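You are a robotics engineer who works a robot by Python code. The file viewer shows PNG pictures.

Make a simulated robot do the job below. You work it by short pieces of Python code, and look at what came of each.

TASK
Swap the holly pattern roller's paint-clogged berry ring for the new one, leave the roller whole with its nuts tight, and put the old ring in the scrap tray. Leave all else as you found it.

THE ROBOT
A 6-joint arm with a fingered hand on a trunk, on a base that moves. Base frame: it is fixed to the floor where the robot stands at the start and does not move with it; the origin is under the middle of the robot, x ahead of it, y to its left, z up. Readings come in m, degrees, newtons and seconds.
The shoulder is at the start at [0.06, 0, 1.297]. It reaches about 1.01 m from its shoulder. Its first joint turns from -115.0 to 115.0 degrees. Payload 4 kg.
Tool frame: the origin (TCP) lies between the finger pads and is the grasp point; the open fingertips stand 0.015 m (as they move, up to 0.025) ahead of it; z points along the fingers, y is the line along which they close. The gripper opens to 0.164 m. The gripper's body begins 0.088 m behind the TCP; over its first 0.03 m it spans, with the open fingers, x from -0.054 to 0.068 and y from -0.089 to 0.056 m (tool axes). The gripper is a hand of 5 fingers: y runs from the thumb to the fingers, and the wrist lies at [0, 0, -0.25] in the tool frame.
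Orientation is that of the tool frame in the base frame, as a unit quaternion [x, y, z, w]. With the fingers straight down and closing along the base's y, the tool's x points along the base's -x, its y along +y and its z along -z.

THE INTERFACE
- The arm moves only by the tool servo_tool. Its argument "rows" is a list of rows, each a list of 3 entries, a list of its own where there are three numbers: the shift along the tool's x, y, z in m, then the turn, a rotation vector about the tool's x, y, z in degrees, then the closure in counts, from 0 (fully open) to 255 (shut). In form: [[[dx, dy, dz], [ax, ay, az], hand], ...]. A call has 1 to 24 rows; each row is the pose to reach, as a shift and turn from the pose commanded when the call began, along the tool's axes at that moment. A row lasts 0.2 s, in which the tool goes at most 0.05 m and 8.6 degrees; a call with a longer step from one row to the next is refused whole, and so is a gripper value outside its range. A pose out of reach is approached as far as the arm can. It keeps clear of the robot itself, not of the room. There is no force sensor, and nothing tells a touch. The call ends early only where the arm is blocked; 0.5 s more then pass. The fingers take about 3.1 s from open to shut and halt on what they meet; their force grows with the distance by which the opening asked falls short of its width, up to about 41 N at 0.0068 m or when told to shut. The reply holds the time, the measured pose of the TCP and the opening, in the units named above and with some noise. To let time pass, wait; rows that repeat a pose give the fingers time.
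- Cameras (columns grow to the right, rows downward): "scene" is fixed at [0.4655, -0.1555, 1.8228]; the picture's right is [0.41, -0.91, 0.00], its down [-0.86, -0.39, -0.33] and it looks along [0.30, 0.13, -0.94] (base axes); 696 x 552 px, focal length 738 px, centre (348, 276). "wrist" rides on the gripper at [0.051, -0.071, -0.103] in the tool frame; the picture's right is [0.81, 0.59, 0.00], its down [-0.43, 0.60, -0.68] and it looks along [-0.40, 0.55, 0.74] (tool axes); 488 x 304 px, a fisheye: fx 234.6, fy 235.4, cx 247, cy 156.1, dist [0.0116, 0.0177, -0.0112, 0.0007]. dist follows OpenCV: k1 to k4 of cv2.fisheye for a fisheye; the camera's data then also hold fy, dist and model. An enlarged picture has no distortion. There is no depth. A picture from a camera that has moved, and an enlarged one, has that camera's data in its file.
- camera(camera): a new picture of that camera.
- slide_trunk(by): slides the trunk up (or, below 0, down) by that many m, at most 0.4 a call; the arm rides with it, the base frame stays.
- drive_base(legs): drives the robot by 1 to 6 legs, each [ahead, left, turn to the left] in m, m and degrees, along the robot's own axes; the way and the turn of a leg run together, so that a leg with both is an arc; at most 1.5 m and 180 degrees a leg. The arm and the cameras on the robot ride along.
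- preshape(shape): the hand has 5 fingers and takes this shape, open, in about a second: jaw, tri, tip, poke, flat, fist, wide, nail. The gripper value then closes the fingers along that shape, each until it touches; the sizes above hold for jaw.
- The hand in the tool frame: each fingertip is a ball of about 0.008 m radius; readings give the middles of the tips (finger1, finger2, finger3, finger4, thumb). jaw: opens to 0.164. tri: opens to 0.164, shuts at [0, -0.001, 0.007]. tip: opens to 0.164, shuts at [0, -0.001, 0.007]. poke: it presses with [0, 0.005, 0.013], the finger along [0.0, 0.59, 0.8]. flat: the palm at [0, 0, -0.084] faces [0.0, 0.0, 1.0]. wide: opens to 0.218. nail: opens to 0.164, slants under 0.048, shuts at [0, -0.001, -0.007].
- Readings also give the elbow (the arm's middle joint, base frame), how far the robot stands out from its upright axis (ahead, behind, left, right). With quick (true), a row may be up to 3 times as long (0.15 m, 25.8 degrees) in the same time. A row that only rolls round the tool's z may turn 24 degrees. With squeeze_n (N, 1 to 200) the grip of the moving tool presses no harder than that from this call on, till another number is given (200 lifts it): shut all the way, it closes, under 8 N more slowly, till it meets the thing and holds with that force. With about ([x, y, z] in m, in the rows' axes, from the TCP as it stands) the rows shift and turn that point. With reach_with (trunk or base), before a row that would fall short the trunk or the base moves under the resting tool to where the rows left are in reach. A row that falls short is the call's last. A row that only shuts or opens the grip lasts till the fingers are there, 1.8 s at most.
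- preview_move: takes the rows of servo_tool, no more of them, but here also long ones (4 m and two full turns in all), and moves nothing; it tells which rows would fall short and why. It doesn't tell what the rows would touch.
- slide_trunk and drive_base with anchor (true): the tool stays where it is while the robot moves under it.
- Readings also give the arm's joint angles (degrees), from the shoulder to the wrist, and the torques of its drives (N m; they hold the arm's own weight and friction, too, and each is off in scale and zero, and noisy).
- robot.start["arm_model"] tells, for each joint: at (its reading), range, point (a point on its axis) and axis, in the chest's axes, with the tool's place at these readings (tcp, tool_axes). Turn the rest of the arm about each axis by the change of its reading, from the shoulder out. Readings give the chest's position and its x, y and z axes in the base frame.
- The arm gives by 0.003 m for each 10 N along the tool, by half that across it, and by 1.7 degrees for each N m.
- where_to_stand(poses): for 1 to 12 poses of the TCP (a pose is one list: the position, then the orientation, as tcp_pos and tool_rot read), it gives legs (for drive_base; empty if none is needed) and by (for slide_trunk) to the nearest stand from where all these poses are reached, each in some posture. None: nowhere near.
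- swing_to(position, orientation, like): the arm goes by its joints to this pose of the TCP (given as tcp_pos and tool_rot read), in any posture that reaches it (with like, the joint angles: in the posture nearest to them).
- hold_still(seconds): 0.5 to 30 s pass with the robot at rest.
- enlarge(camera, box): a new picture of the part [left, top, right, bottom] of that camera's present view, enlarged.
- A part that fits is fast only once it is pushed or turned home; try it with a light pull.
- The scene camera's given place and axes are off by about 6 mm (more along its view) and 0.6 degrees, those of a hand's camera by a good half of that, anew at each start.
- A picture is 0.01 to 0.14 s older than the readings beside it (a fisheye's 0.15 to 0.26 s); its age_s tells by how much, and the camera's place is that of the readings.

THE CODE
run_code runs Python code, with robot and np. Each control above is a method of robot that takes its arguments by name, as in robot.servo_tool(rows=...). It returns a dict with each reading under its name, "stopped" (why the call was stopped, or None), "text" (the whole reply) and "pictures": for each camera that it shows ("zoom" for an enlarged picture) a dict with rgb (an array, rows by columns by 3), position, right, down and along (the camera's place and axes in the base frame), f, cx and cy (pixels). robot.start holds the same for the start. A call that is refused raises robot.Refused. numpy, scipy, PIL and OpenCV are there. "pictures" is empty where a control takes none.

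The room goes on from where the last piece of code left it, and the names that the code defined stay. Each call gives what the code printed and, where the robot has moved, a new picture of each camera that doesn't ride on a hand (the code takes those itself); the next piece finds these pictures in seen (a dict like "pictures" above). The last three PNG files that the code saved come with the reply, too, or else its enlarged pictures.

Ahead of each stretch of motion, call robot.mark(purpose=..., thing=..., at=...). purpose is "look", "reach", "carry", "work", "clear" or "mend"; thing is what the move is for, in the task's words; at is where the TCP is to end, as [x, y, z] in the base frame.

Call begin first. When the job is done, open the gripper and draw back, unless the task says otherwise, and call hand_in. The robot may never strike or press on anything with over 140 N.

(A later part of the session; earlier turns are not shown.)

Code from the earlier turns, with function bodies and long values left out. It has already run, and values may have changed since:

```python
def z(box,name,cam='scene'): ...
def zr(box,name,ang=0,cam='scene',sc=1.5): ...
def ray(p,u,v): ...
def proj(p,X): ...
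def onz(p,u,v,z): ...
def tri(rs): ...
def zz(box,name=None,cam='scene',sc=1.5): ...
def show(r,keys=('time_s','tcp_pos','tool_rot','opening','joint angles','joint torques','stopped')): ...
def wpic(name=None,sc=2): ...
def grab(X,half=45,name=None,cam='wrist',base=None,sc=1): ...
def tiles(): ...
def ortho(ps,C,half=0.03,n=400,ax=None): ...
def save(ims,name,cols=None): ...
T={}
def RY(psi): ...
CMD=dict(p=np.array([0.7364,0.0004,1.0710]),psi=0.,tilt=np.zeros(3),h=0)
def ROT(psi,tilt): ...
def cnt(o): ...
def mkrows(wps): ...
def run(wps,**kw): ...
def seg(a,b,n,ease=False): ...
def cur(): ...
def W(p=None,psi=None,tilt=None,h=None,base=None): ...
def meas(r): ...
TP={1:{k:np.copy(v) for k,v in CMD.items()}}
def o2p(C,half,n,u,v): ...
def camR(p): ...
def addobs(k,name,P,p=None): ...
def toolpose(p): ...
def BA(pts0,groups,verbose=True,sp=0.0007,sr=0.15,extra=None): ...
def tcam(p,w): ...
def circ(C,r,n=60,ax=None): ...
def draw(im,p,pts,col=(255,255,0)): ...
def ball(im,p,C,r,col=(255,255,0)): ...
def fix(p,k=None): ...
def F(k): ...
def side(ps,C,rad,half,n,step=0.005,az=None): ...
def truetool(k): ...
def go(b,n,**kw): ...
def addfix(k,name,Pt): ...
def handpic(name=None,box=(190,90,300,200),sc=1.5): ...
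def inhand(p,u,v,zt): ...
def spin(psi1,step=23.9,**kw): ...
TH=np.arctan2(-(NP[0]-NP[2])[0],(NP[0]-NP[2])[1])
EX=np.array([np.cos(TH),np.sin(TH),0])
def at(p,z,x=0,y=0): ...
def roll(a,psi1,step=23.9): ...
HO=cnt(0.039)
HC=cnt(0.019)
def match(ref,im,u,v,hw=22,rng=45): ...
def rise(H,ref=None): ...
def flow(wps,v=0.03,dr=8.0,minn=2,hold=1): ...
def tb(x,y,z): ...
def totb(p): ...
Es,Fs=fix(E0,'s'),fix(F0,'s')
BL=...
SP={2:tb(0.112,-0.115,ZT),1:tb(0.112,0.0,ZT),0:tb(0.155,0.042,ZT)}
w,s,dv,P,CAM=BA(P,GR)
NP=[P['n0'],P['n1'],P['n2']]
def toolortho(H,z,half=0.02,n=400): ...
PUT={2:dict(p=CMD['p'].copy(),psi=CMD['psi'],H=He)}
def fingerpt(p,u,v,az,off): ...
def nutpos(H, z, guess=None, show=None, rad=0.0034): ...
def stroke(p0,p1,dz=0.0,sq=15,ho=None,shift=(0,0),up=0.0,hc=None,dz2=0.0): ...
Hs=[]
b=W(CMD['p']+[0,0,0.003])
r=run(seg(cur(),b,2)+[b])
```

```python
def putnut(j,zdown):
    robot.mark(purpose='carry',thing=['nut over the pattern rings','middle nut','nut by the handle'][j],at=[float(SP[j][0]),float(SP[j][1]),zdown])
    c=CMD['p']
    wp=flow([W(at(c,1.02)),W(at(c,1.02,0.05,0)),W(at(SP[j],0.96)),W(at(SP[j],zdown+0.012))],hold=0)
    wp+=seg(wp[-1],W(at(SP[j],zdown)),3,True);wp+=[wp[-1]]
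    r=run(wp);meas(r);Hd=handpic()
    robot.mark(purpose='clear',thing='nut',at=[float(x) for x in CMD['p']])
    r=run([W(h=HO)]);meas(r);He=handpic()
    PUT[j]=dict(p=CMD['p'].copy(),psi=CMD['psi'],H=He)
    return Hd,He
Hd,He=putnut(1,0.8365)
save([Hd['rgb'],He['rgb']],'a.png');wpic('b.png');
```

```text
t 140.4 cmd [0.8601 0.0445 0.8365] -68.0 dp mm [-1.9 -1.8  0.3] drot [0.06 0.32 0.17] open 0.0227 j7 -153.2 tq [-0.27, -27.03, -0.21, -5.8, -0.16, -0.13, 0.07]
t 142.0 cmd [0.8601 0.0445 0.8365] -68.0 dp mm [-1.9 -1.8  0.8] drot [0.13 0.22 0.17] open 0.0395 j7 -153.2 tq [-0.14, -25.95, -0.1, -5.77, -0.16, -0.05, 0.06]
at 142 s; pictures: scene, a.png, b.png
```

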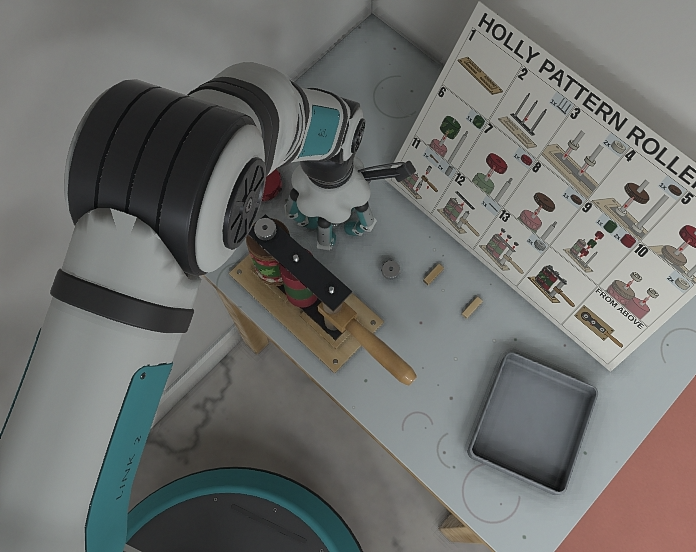

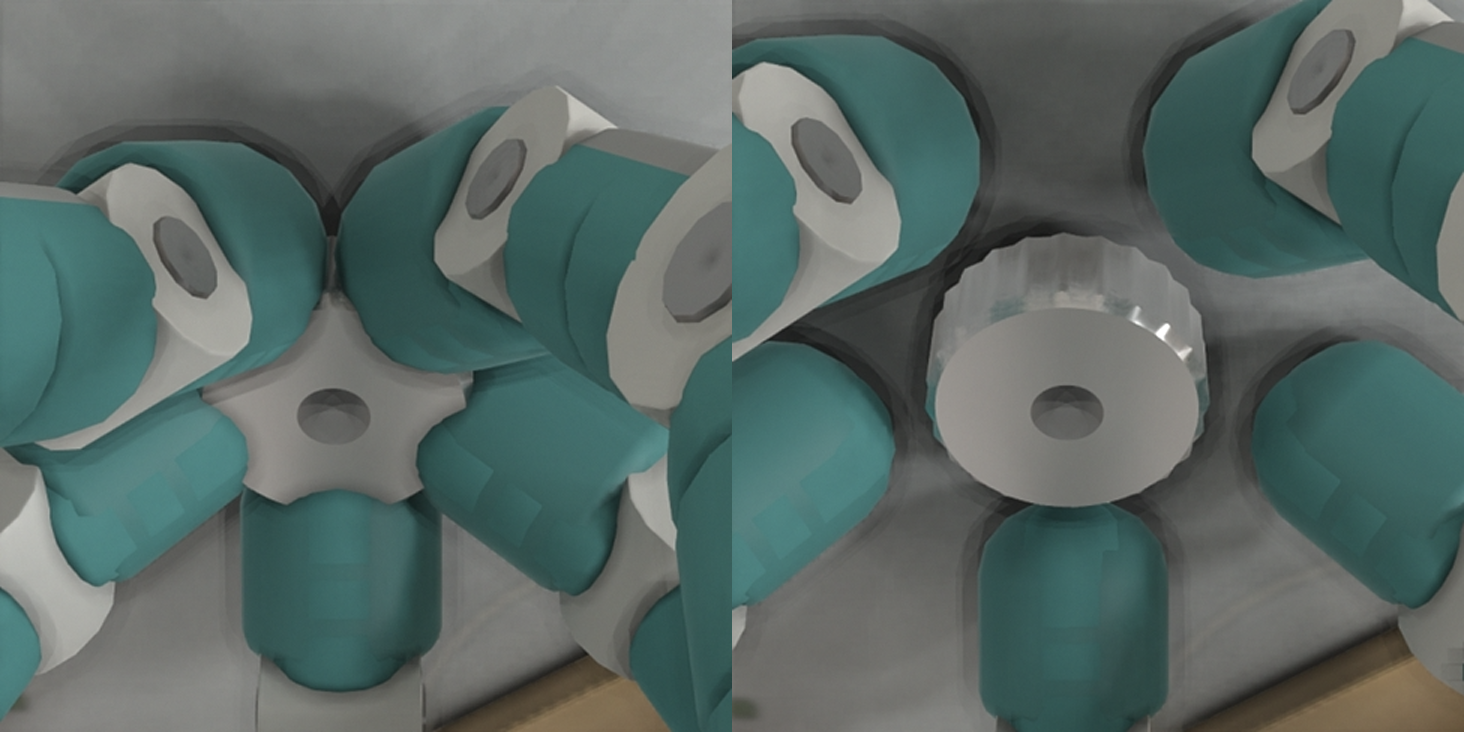

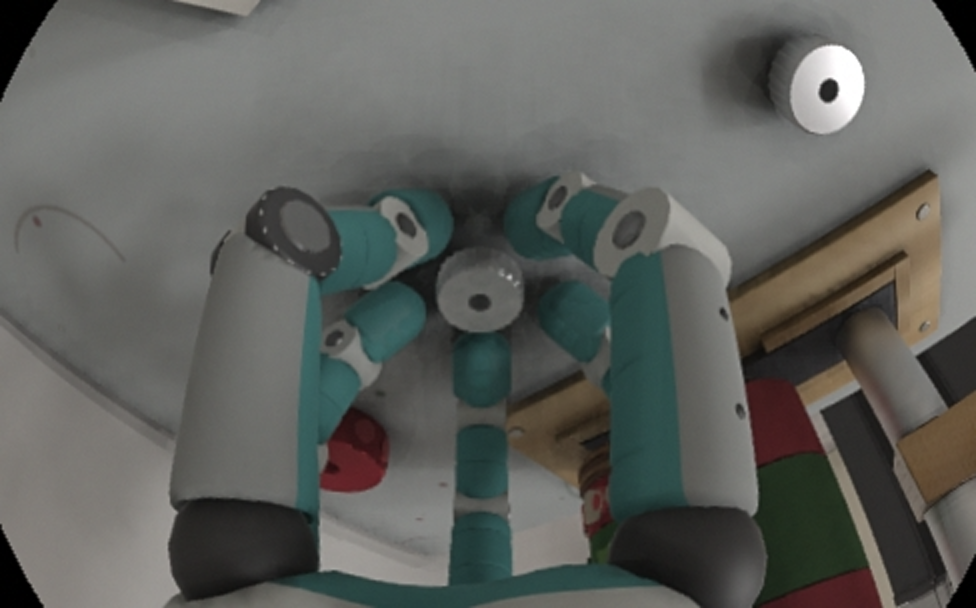

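```python
tg=NP[0]+np.array([0.0016,0.0018,0]);c=CMD['p']
robot.mark(purpose='reach',thing='nut over the pattern rings',at=[float(tg[0]),float(tg[1]),0.986])
wp=flow([W(at(c,0.87),psi=-64),W(at(c,0.95),psi=-20),W(at(c,1.025,-0.02,0.0),psi=60),W(at(tg,1.03),psi=195),W(at(tg,1.002),psi=245)],v=0.035,dr=20)
r=run(wp,quick=True);meas(r)
H=handpic();sh=[];X=nutpos(H,NP[0][2],NP[0],sh);t,Rt=toolpose(H)
print('nut',X,'nut-tool mm',(X-t)*1000,'tool-cmd',(t-CMD['p'])*1000)
save([H['rgb'],sh[0]],'a.png')
```

```text
t 146.2 cmd [0.7555 0.0832 1.002 ] 245.0 dp mm [-0.4 -2.4 -0.3] drot [-0.35  0.09  0.09] open 0.0403 j7 164.9 tq [-0.49, -20.53, -0.18, -5.95, -0.21, 0.03, 0.01]
nut [0.7543 0.082  0.9842] nut-tool mm [ -0.0458  -0.1298 -17.5184] tool-cmd [-1.1049 -1.138  -0.3137]
at 146 s; pictures: scene, a.png
```

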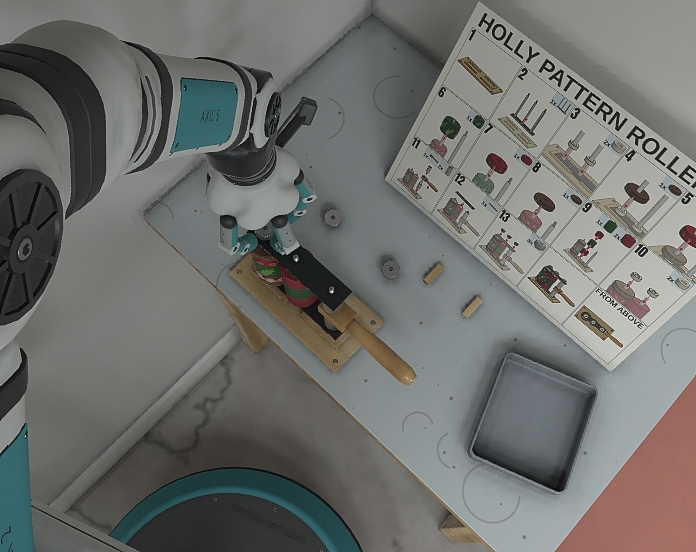

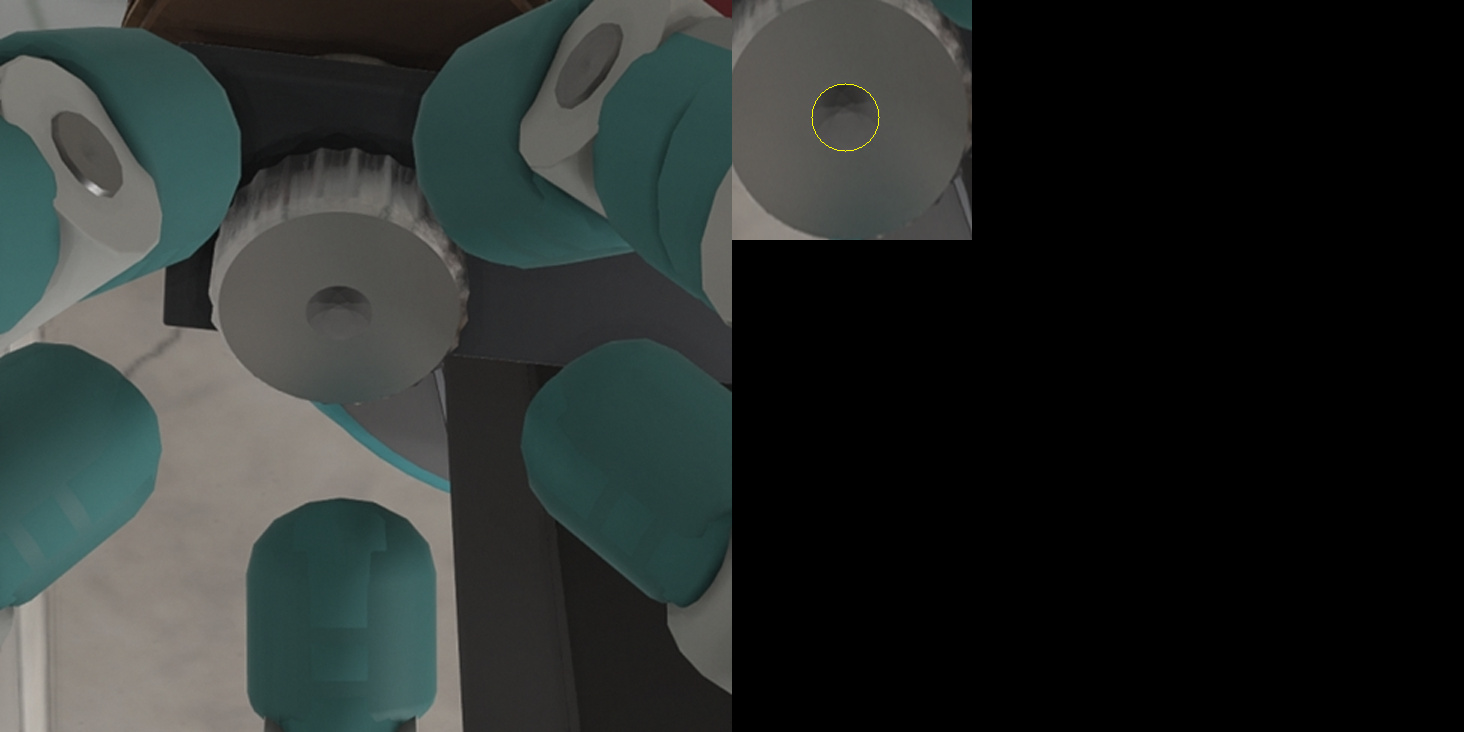

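```python
b=W(at(CMD['p'],0.9858))
r=run(seg(cur(),b,3,True)+[W(h=HC,base=b)],squeeze_n=25);meas(r)
Hs=[handpic()]
robot.mark(purpose='work',thing='nut over the pattern rings',at=[float(x) for x in CMD['p']])
wp=seg(cur(),W(psi=233),2);wp+=roll(wp[-1],-81);r=run(wp+[W(psi=-83)],squeeze_n=18);meas(r)
Hs.append(handpic())
for i in range(5):
    r=stroke(245,-83,dz=0.0007,sq=14 if i<4 else 11,dz2=0 if i<4 else 0.0006)
Hs.append(handpic())
Z1=CMD['p'].copy()
b=W(CMD['p']+[0,0,0.005])
r=run(seg(cur(),b,3)+[b]);meas(r);Hs.append(handpic())
save([h['rgb'] for h in Hs],'a.png',2)
```

```text
t 149.3 cmd [0.7555 0.0832 0.9858] 245.0 dp mm [-0.7 -0.2  0.7] drot [-0.41 -0.01  0.09] open 0.025 j7 164.8 tq [-0.51, -23.08, -0.05, -6.66, -0.29, -0.04, 0.11]
t 153.2 cmd [0.7555 0.0832 0.9858] -83.0 dp mm [-0.2 -0.7  1.3] drot [-0.31  0.18  0.13] open 0.0249 j7 -163.2 tq [0.74, -21.68, 0.04, -5.8, -0.28, 0.28, 0.08]
t 161.2 cmd [0.7555 0.0832 0.9865] -83.0 dp mm [-2.2 -1.9  2.2] drot [-0.09 -0.08 -0.03] open 0.0236 j7 -163.3 tq [-0.67, -21.47, -0.17, -6.38, 0.05, 0.06, -0.07]
t 169.3 cmd [0.7555 0.0832 0.9872] -83.0 dp mm [-1.9 -0.9  1.8] drot [0.01 0.16 0.13] open 0.0249 j7 -162.8 tq [-1.15, -20.46, -0.22, -6.27, 0.06, -0.4, 0.06]
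t 177.4 cmd [0.7555 0.0832 0.9879] -83.0 dp mm [-1.7 -0.1  1.2] drot [-0.31  0.18  0.13] open 0.0256 j7 -163.2 tq [-0.53, -21.42, -0.21, -6.7, -0.16, 0.13, 0.06]
t 186.1 cmd [0.7555 0.0832 0.9886] -83.0 dp mm [-0.5 -0.5  0.6] drot [-0.15  0.17 -0.19] open 0.0265 j7 -163.1 tq [-0.72, -20.52, -0.26, -6.03, -0.18, -0.16, 0.09]
t 194.1 cmd [0.7555 0.0832 0.9899] -83.0 dp mm [-0.9 -1.4 -0. ] drot [-0.07  0.25 -0.11] open 0.0243 j7 -163.0 tq [-0.72, -20.4, -0.24, -6.3, -0.22, -0.31, 0.08]
t 195.0 cmd [0.7555 0.0832 0.9949] -83.0 dp mm [ 0.  -1.3  0.7] drot [-0.14  0.33 -0.11] open 0.0243 j7 -162.9 tq [-0.66, -20.39, 0.03, -5.75, -0.14, 0.02, 0.07]
at 195 s; pictures: scene, a.png
```

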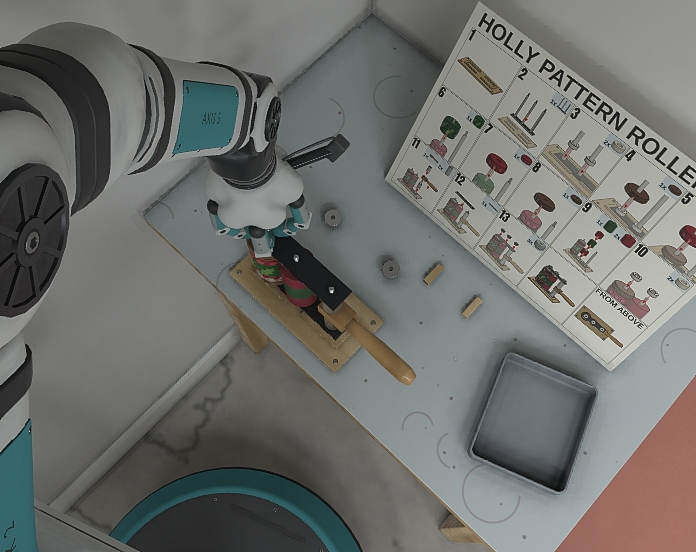

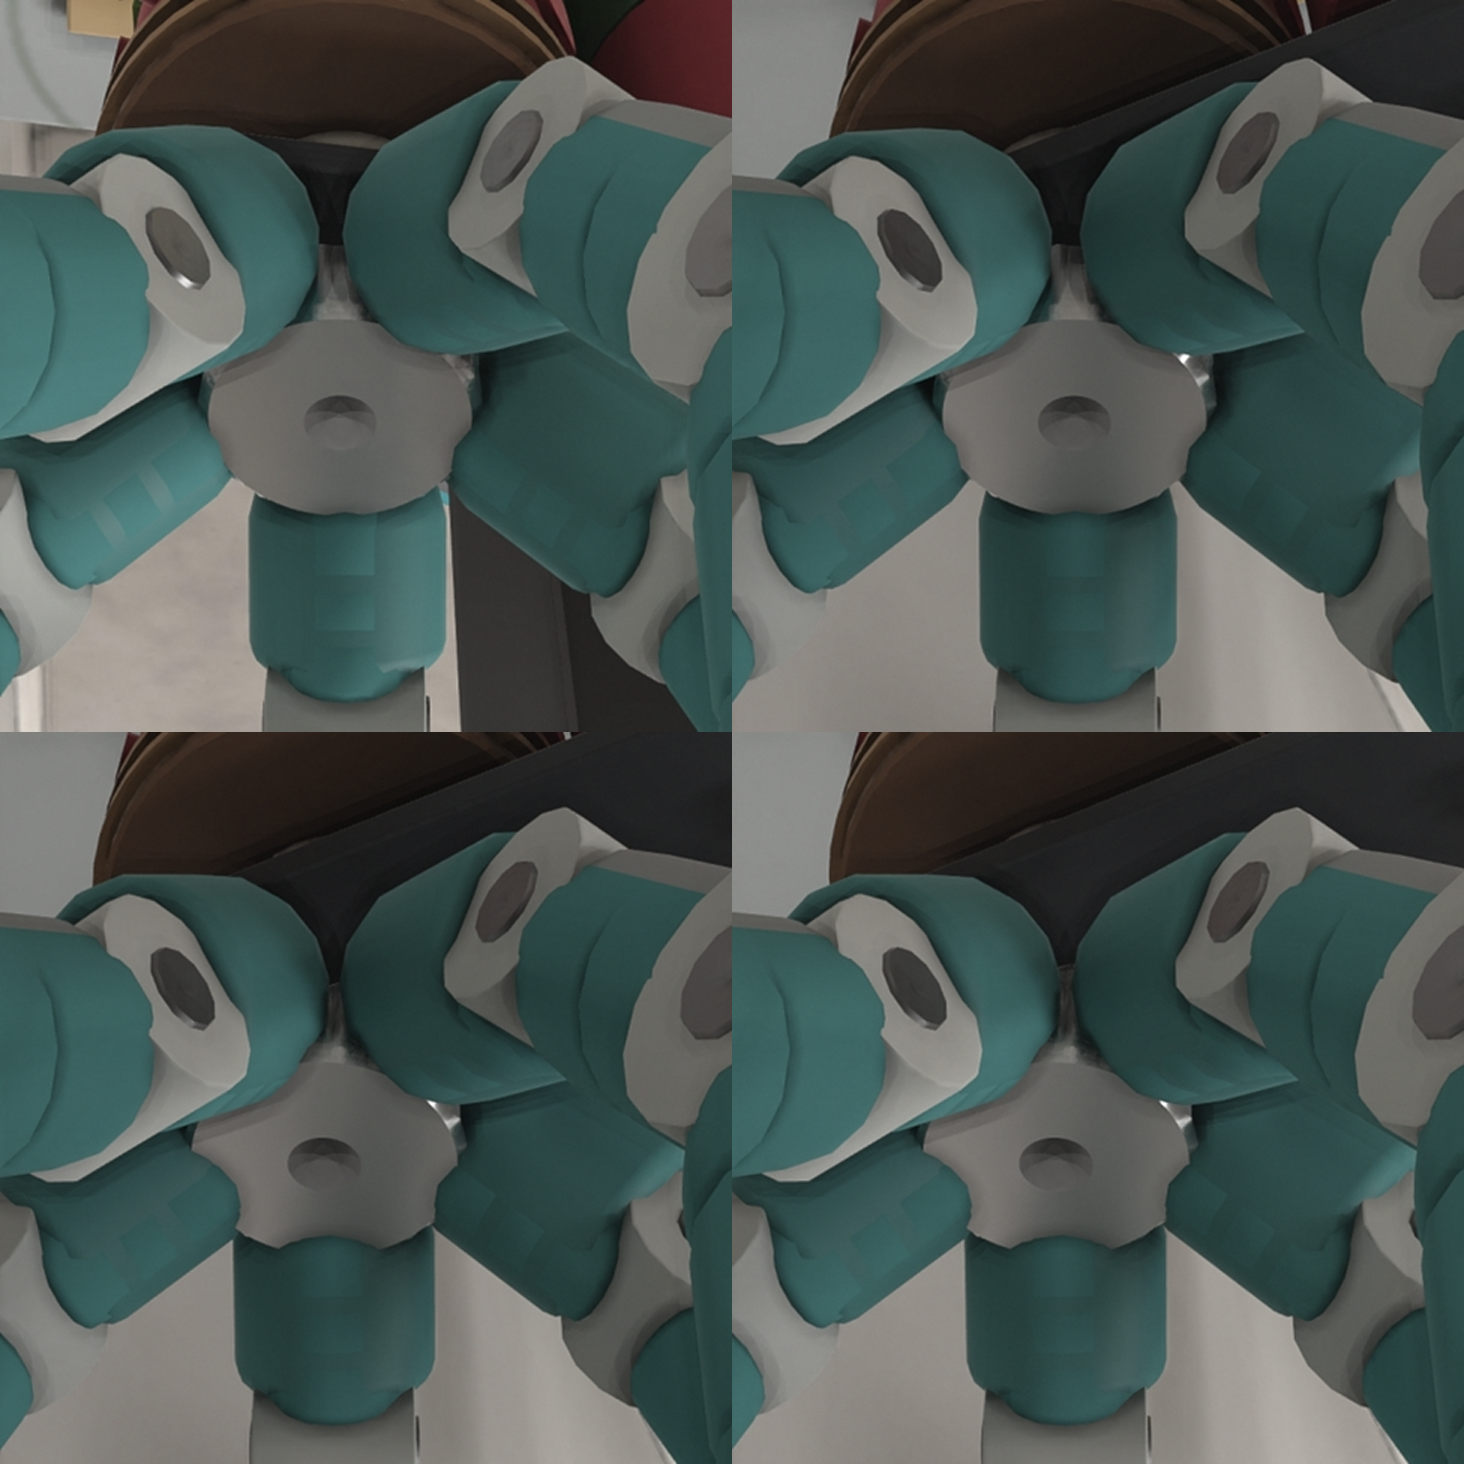

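```python
Hd,He=putnut(0,0.8355)
save([Hd['rgb'],He['rgb']],'a.png')
SB=[fix(zz([235,205,351,297],cam='scene'),'s'),fix(zz([270,235,386,327],cam='scene'),'s')]
save(ortho(SB,at(NP[1],0.9676,0,-0.005),0.085,1020),'b.png')
```

```text
t 198.6 cmd [0.9145 0.0701 0.8355] -83.0 dp mm [-1.8 -1.6 -0.4] drot [-0.14  0.33 -0.11] open 0.0243 j7 -166.5 tq [-0.67, -28.03, -0.08, -7.07, -0.21, -0.04, 0.12]
t 200.1 cmd [0.9145 0.0701 0.8355] -83.0 dp mm [-1.7 -1.5  0. ] drot [-0.14  0.33 -0.11] open 0.0384 j7 -166.5 tq [-0.14, -28.12, -0.08, -6.54, -0.17, -0.08, 0.03]
at 200 s; pictures: scene, a.png, b.png
```

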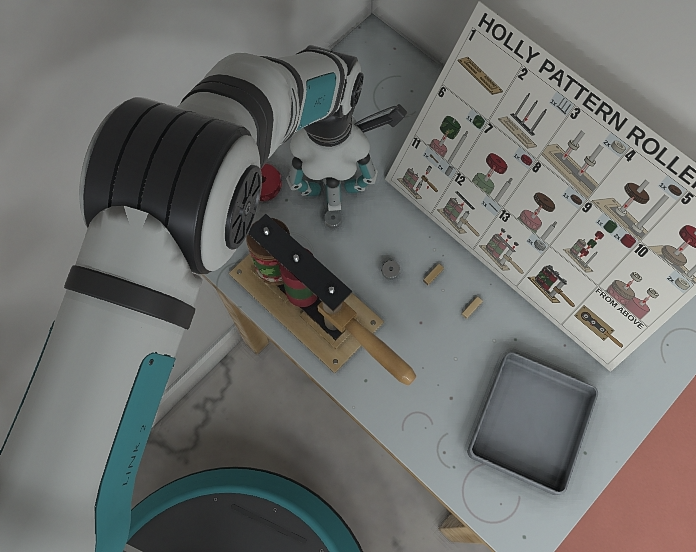

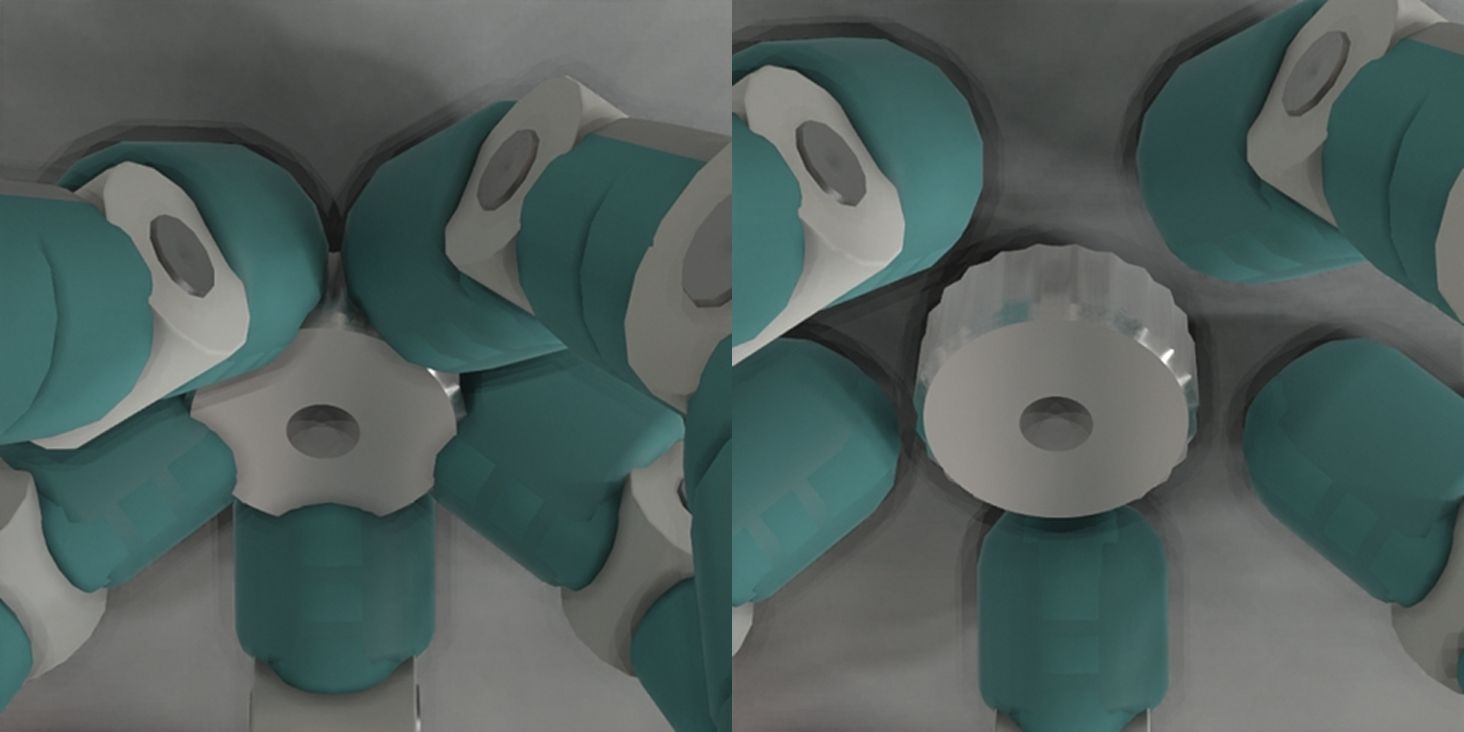

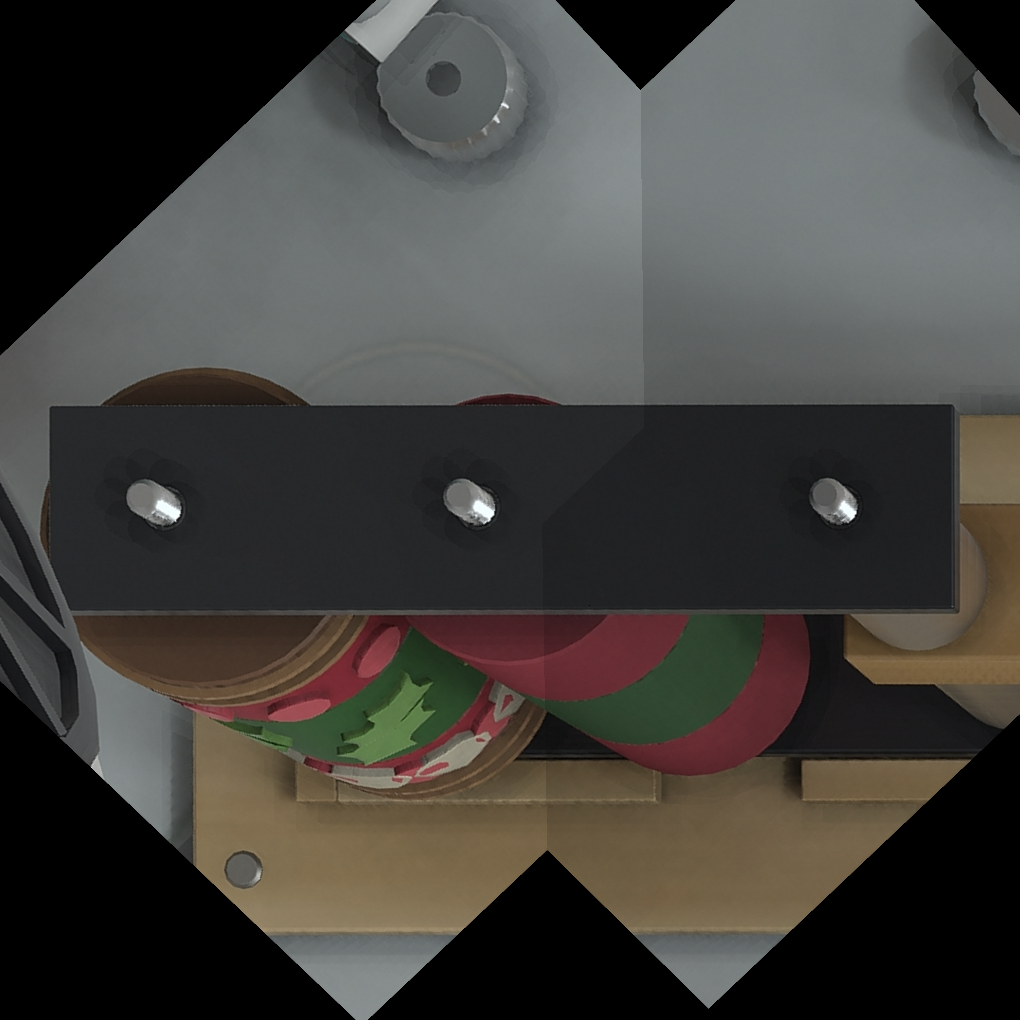

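```python
PSI=90-np.degrees(TH);print(PSI)
BARC=at(NP[1],0.9653,0,-0.0042)
tg=BARC+np.array([0.0014,0.0016,0]);c=CMD['p']
robot.mark(purpose='reach',thing='top bar',at=[float(tg[0]),float(tg[1]),0.972])
wp=flow([W(at(c,0.87),psi=-80),W(at(c,0.96,-0.01,-0.01),psi=-40,h=150),W(at(c,1.04,-0.06,-0.04),psi=30,h=80),W(at(tg,1.045),psi=PSI,h=0)],v=0.035,dr=18,hold=0)
r=run(wp,quick=True);meas(r)
r=robot.preshape(shape='tri');CMD['h']=0;print(r['text'])
wpic('a.png');
```

```text
109.13611747908158
t 203.2 cmd [0.7368 0.0295 1.045 ] 109.1 dp mm [-0.6 -1.3  0.9] drot [-0.03 -0.16 -0.01] open 0.1098 j7 22.9 tq [-0.35, -17.37, -0.23, -6.69, -0.12, 0.08, 0.02]
time_s: 204.2
tcp_pos: [0.7364, 0.0284, 1.046]
tool_rot: [0.814, 0.58, -0.001, 0.001]
opening: 0.162
shape: tri
fingertips: [[0.1104, -0.0357, -0.007], [0.0524, 0.0725, 0.0061], [-0.0537, 0.0719, 0.0063], [-0.1094, -0.0368, -0.0093], [0.0003, -0.0902, 0.0075]]
joint angles: [-3.7, 25.3, 0.0, 118.2, -0.3, 36.4, 22.8]
joint torques: [-0.34, -17.69, -0.11, -6.28, -0.13, 0.05, 0.02]
elbow: [0.4636, 0.012, 1.5985]
trunk travel left (down, up): [-0.825, 0.165]
robot x, y, heading: [0.2168, 0.0012, -0.1]
stands out: [0.615, 0.338, 0.308, 0.308]
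chest position: [0.2179, 0.0017, 1.2964]
chest axes: [[1.0, -0.0013, -0.0014], [0.0013, 1.0, -0.001], [0.0014, 0.001, 1.0]]
at 204 s; pictures: scene, a.png
```

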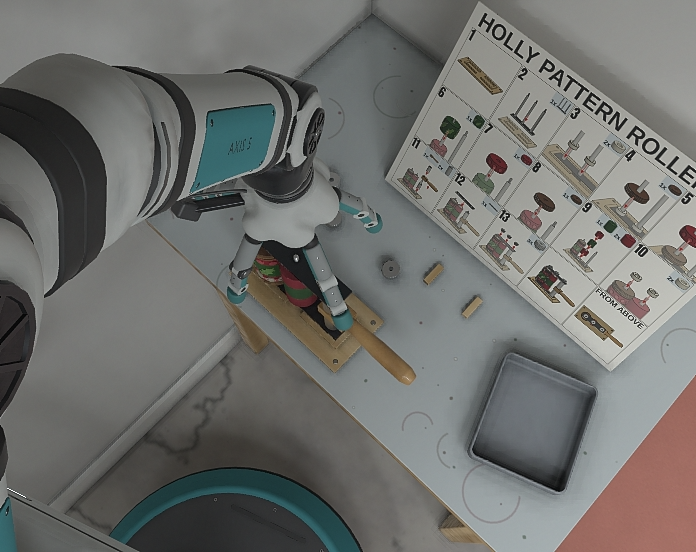

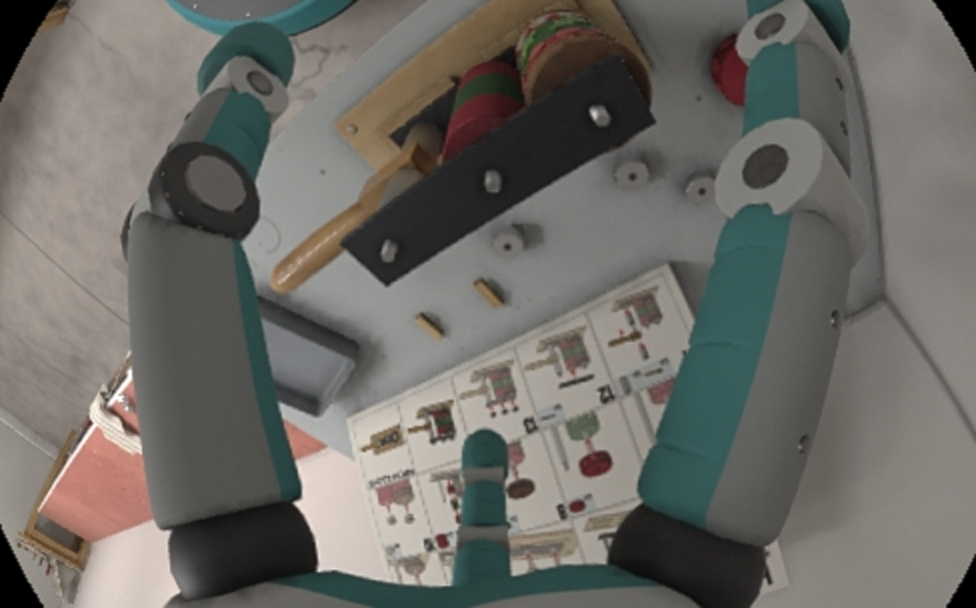

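```python
T[10]=tiles();TP[10]={k:np.copy(v) for k,v in CMD.items()}
save(ortho(F(10),at(NP[1],0.9676,0,-0.005),0.085,1020),'b.png')
tg=CMD['p']
wp=flow([W(at(tg,1.03),h=cnt(0.13)),W(at(tg,1.0),h=cnt(0.075)),W(at(tg,0.9712),h=cnt(0.056))],v=0.008,hold=2)
r=run(wp,squeeze_n=15);meas(r);print(r['fingertips'])
T[11]=tiles()
wpic('a.png');
save(ortho(F(11),at(NP[1],0.9676,0,-0.005),0.085,1020),'c.png')
```

```text
t 207.3 cmd [0.7368 0.0295 0.9712] 109.1 dp mm [-2.4 -0.4  0.8] drot [-0.05 -0.32 -0.17] open 0.0563 j7 22.9 tq [-0.35, -19.53, -0.24, -5.17, -0.14, 0.03, 0.06]
[[0.1132, -0.037, -0.0111], [0.0213, 0.0291, 0.0057], [-0.0202, 0.0279, 0.0054], [-0.109, -0.0352, -0.0068], [0.0001, -0.0362, 0.0073]]
at 207 s; pictures: scene, b.png, a.png, c.png
```

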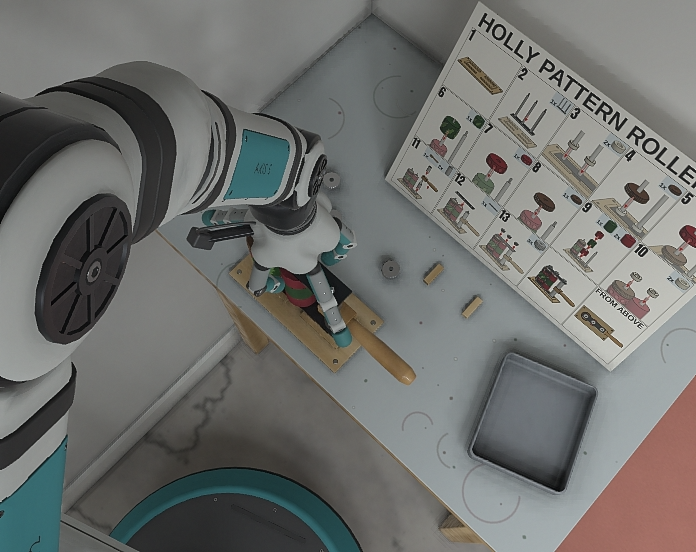

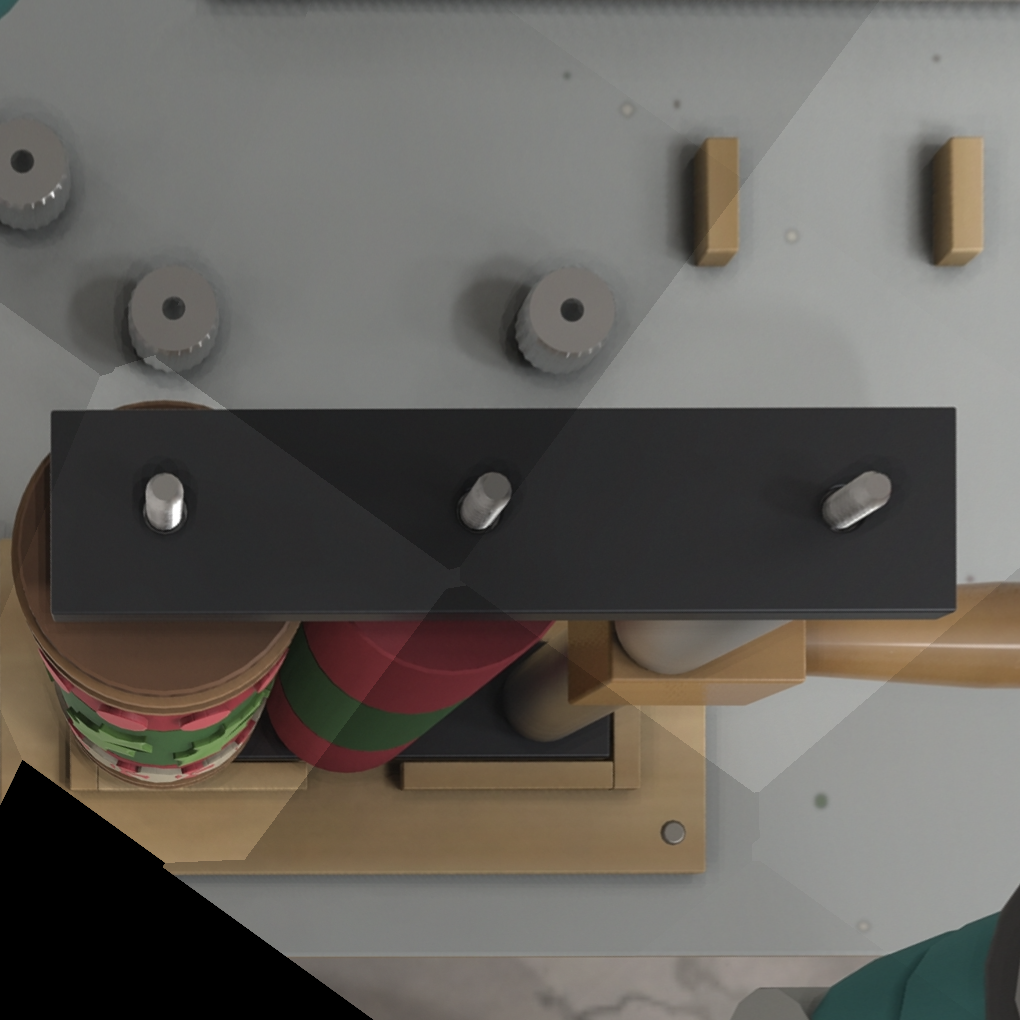

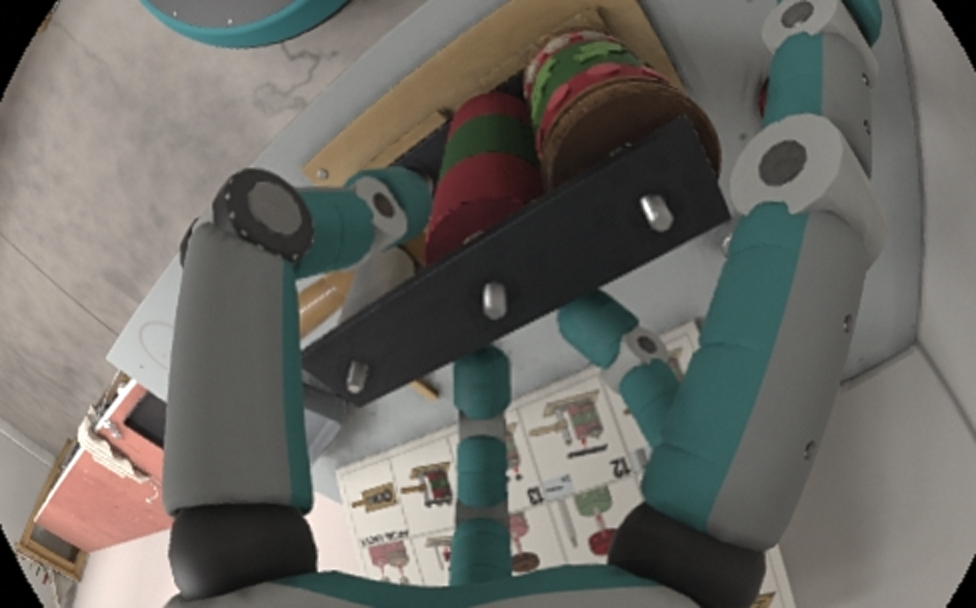

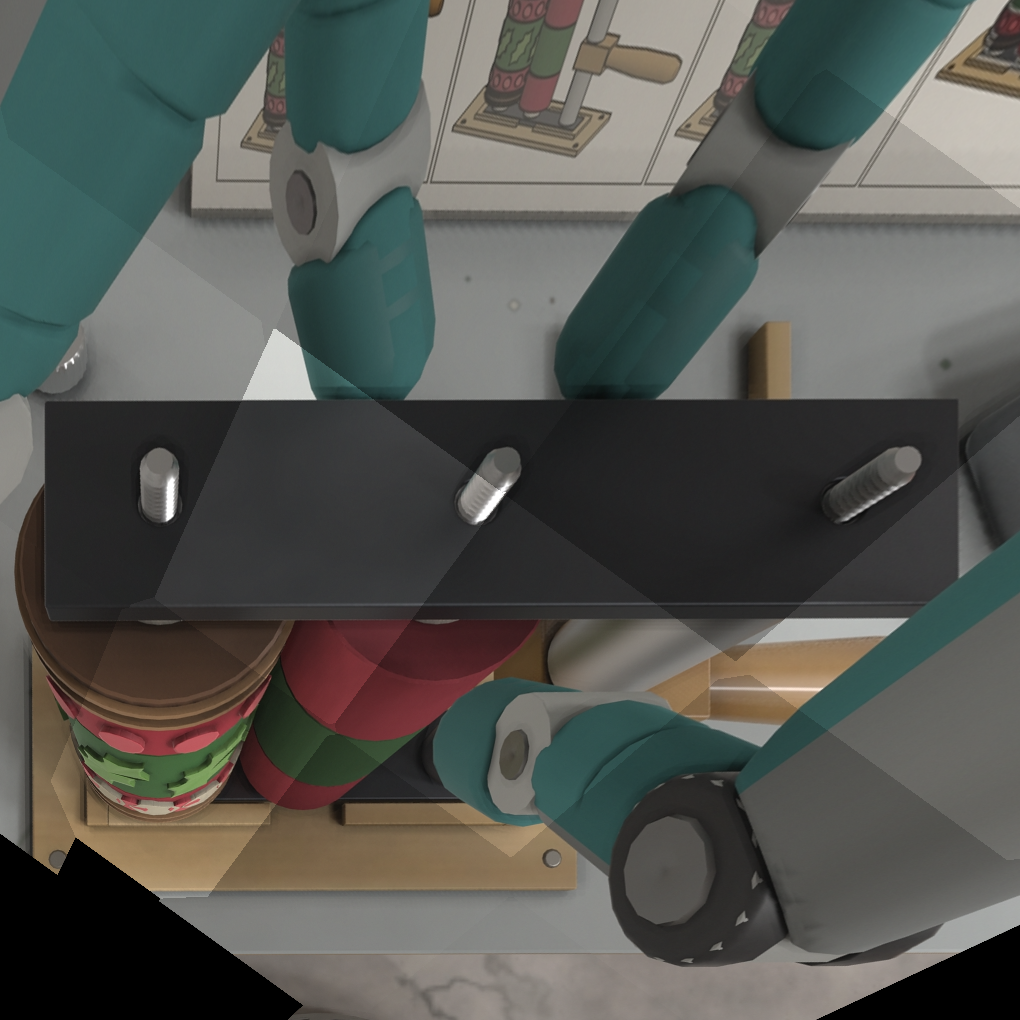

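```python
def tortho(ps,z,half=0.085,n=1020,c=(0,0)):
    ps=[tcam(p,w) for p in (ps if isinstance(ps,list) else [ps])]
    return ortho(ps,np.array([c[0],c[1],z]),half,n,ax=(np.array([-1.,0,0]),np.array([0,-1.,0])))
def t2p(u,v,z,half=0.085,n=1020,c=(0,0)): return np.array([c[0]-(u-n/2)*2*half/n,c[1]-(v-n/2)*2*half/n,z])
b=W(CMD['p']+EX*0.0035+[0,0,0.0005],h=cnt(0.046))
r=run([b,W(h=cnt(0.030),base=b)],squeeze_n=12);meas(r);print(r['fingertips'])
T[12]=tiles();BAR_ON=dict(p=CMD['p'].copy())
save(tortho(T[12],0.004),'a.png')
```

```text
t 208.8 cmd [0.7401 0.0284 0.9717] 109.1 dp mm [-1.4 -0.9 -0.2] drot [-0.05 -0.32 -0.17] open 0.0379 j7 22.7 tq [-0.25, -20.21, -0.06, -5.29, -0.17, 0.0, 0.05]
[[0.1036, -0.0335, -0.0033], [0.0131, 0.0203, 0.0062], [-0.0143, 0.0202, 0.0052], [-0.1025, -0.0331, -0.0016], [0.0, -0.0244, 0.0068]]
at 209 s; pictures: scene, a.png
```

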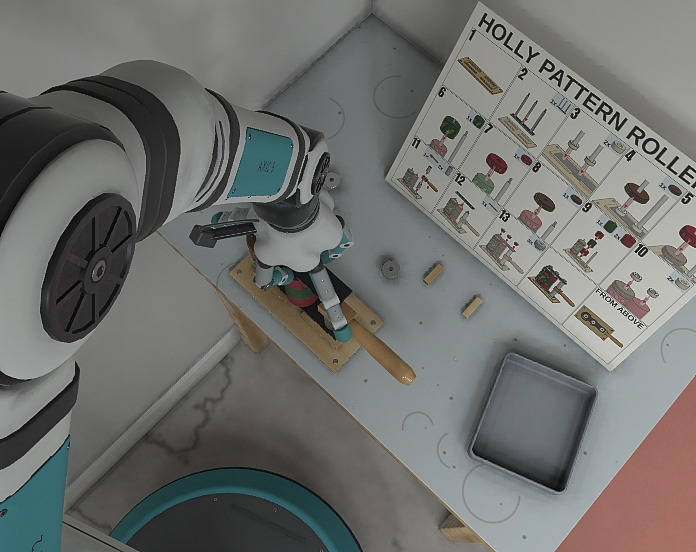

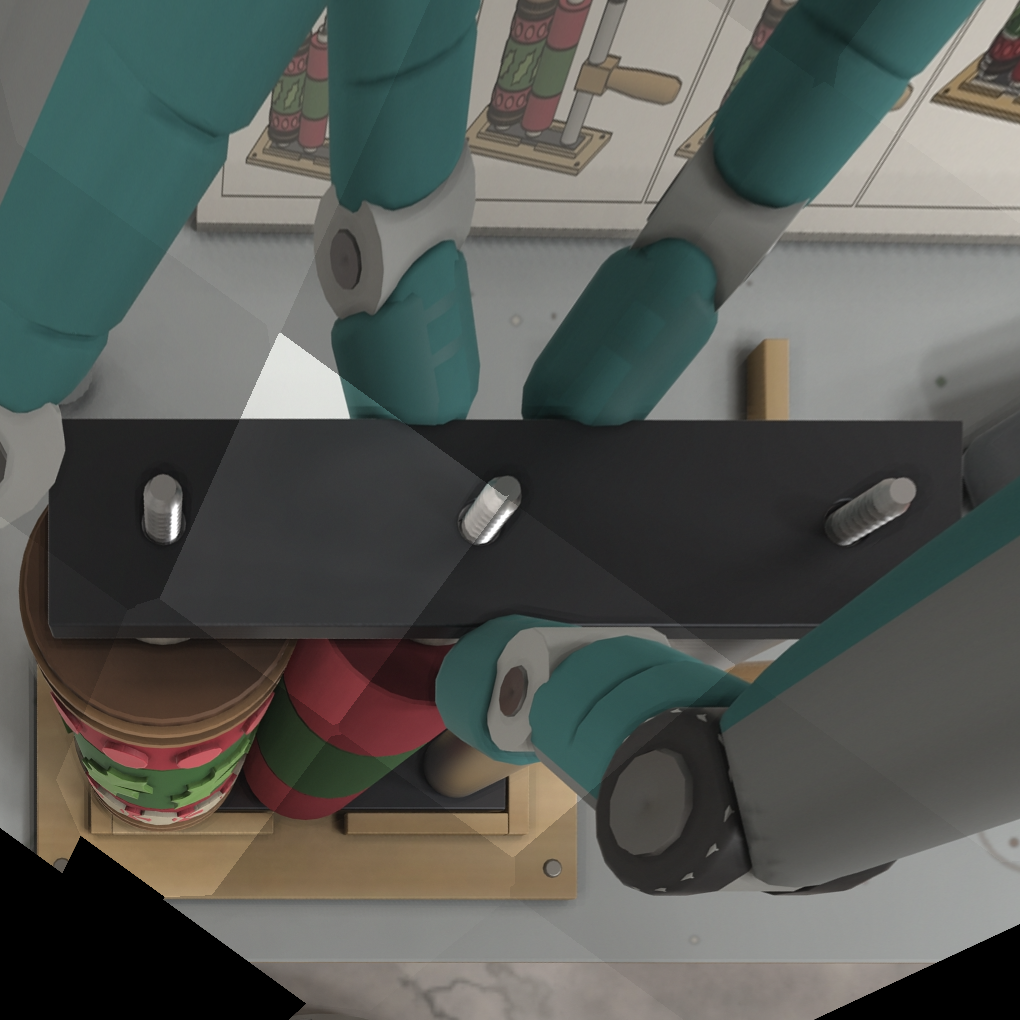

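```python
BLK=(BL[:4].mean(0)+BL[4:].mean(0))/2;print(totb(BLK))
robot.mark(purpose='carry',thing='top bar',at=[float(BLK[0]),float(BLK[1]),0.84])
c=CMD['p']
r=run(flow([W(at(c,0.996))],v=0.005));meas(r);print(r['fingertips'])
T[13]=tiles()
save(tortho(T[13],0.004),'a.png');wpic('b.png')
# block height from view 10
im=[ortho(F(10),at(BL[i:i+4].mean(0),z),0.025,300) for z in (0.8184,0.8304) for i in (0,4)]+[ortho(Fs,at(BL[i:i+4].mean(0),z),0.025,300) for z in (0.8184,0.8304) for i in (0,4)]
save(im,'c.png',4)
```

```text
[ 0.1494 -0.2028  0.831 ]
t 210.5 cmd [0.7401 0.0284 0.996 ] 109.1 dp mm [-0.8 -2.   0.6] drot [-0.05 -0.32 -0.08] open 0.0377 j7 22.7 tq [-0.14, -19.27, -0.14, -5.47, -0.14, -0.01, 0.06]
[[0.0897, -0.0294, 0.0044], [0.0141, 0.0202, 0.0067], [-0.0143, 0.0202, 0.0052], [-0.0891, -0.0301, 0.005], [0.0, -0.0244, 0.0068]]
at 211 s; pictures: scene, a.png, b.png, c.png
```

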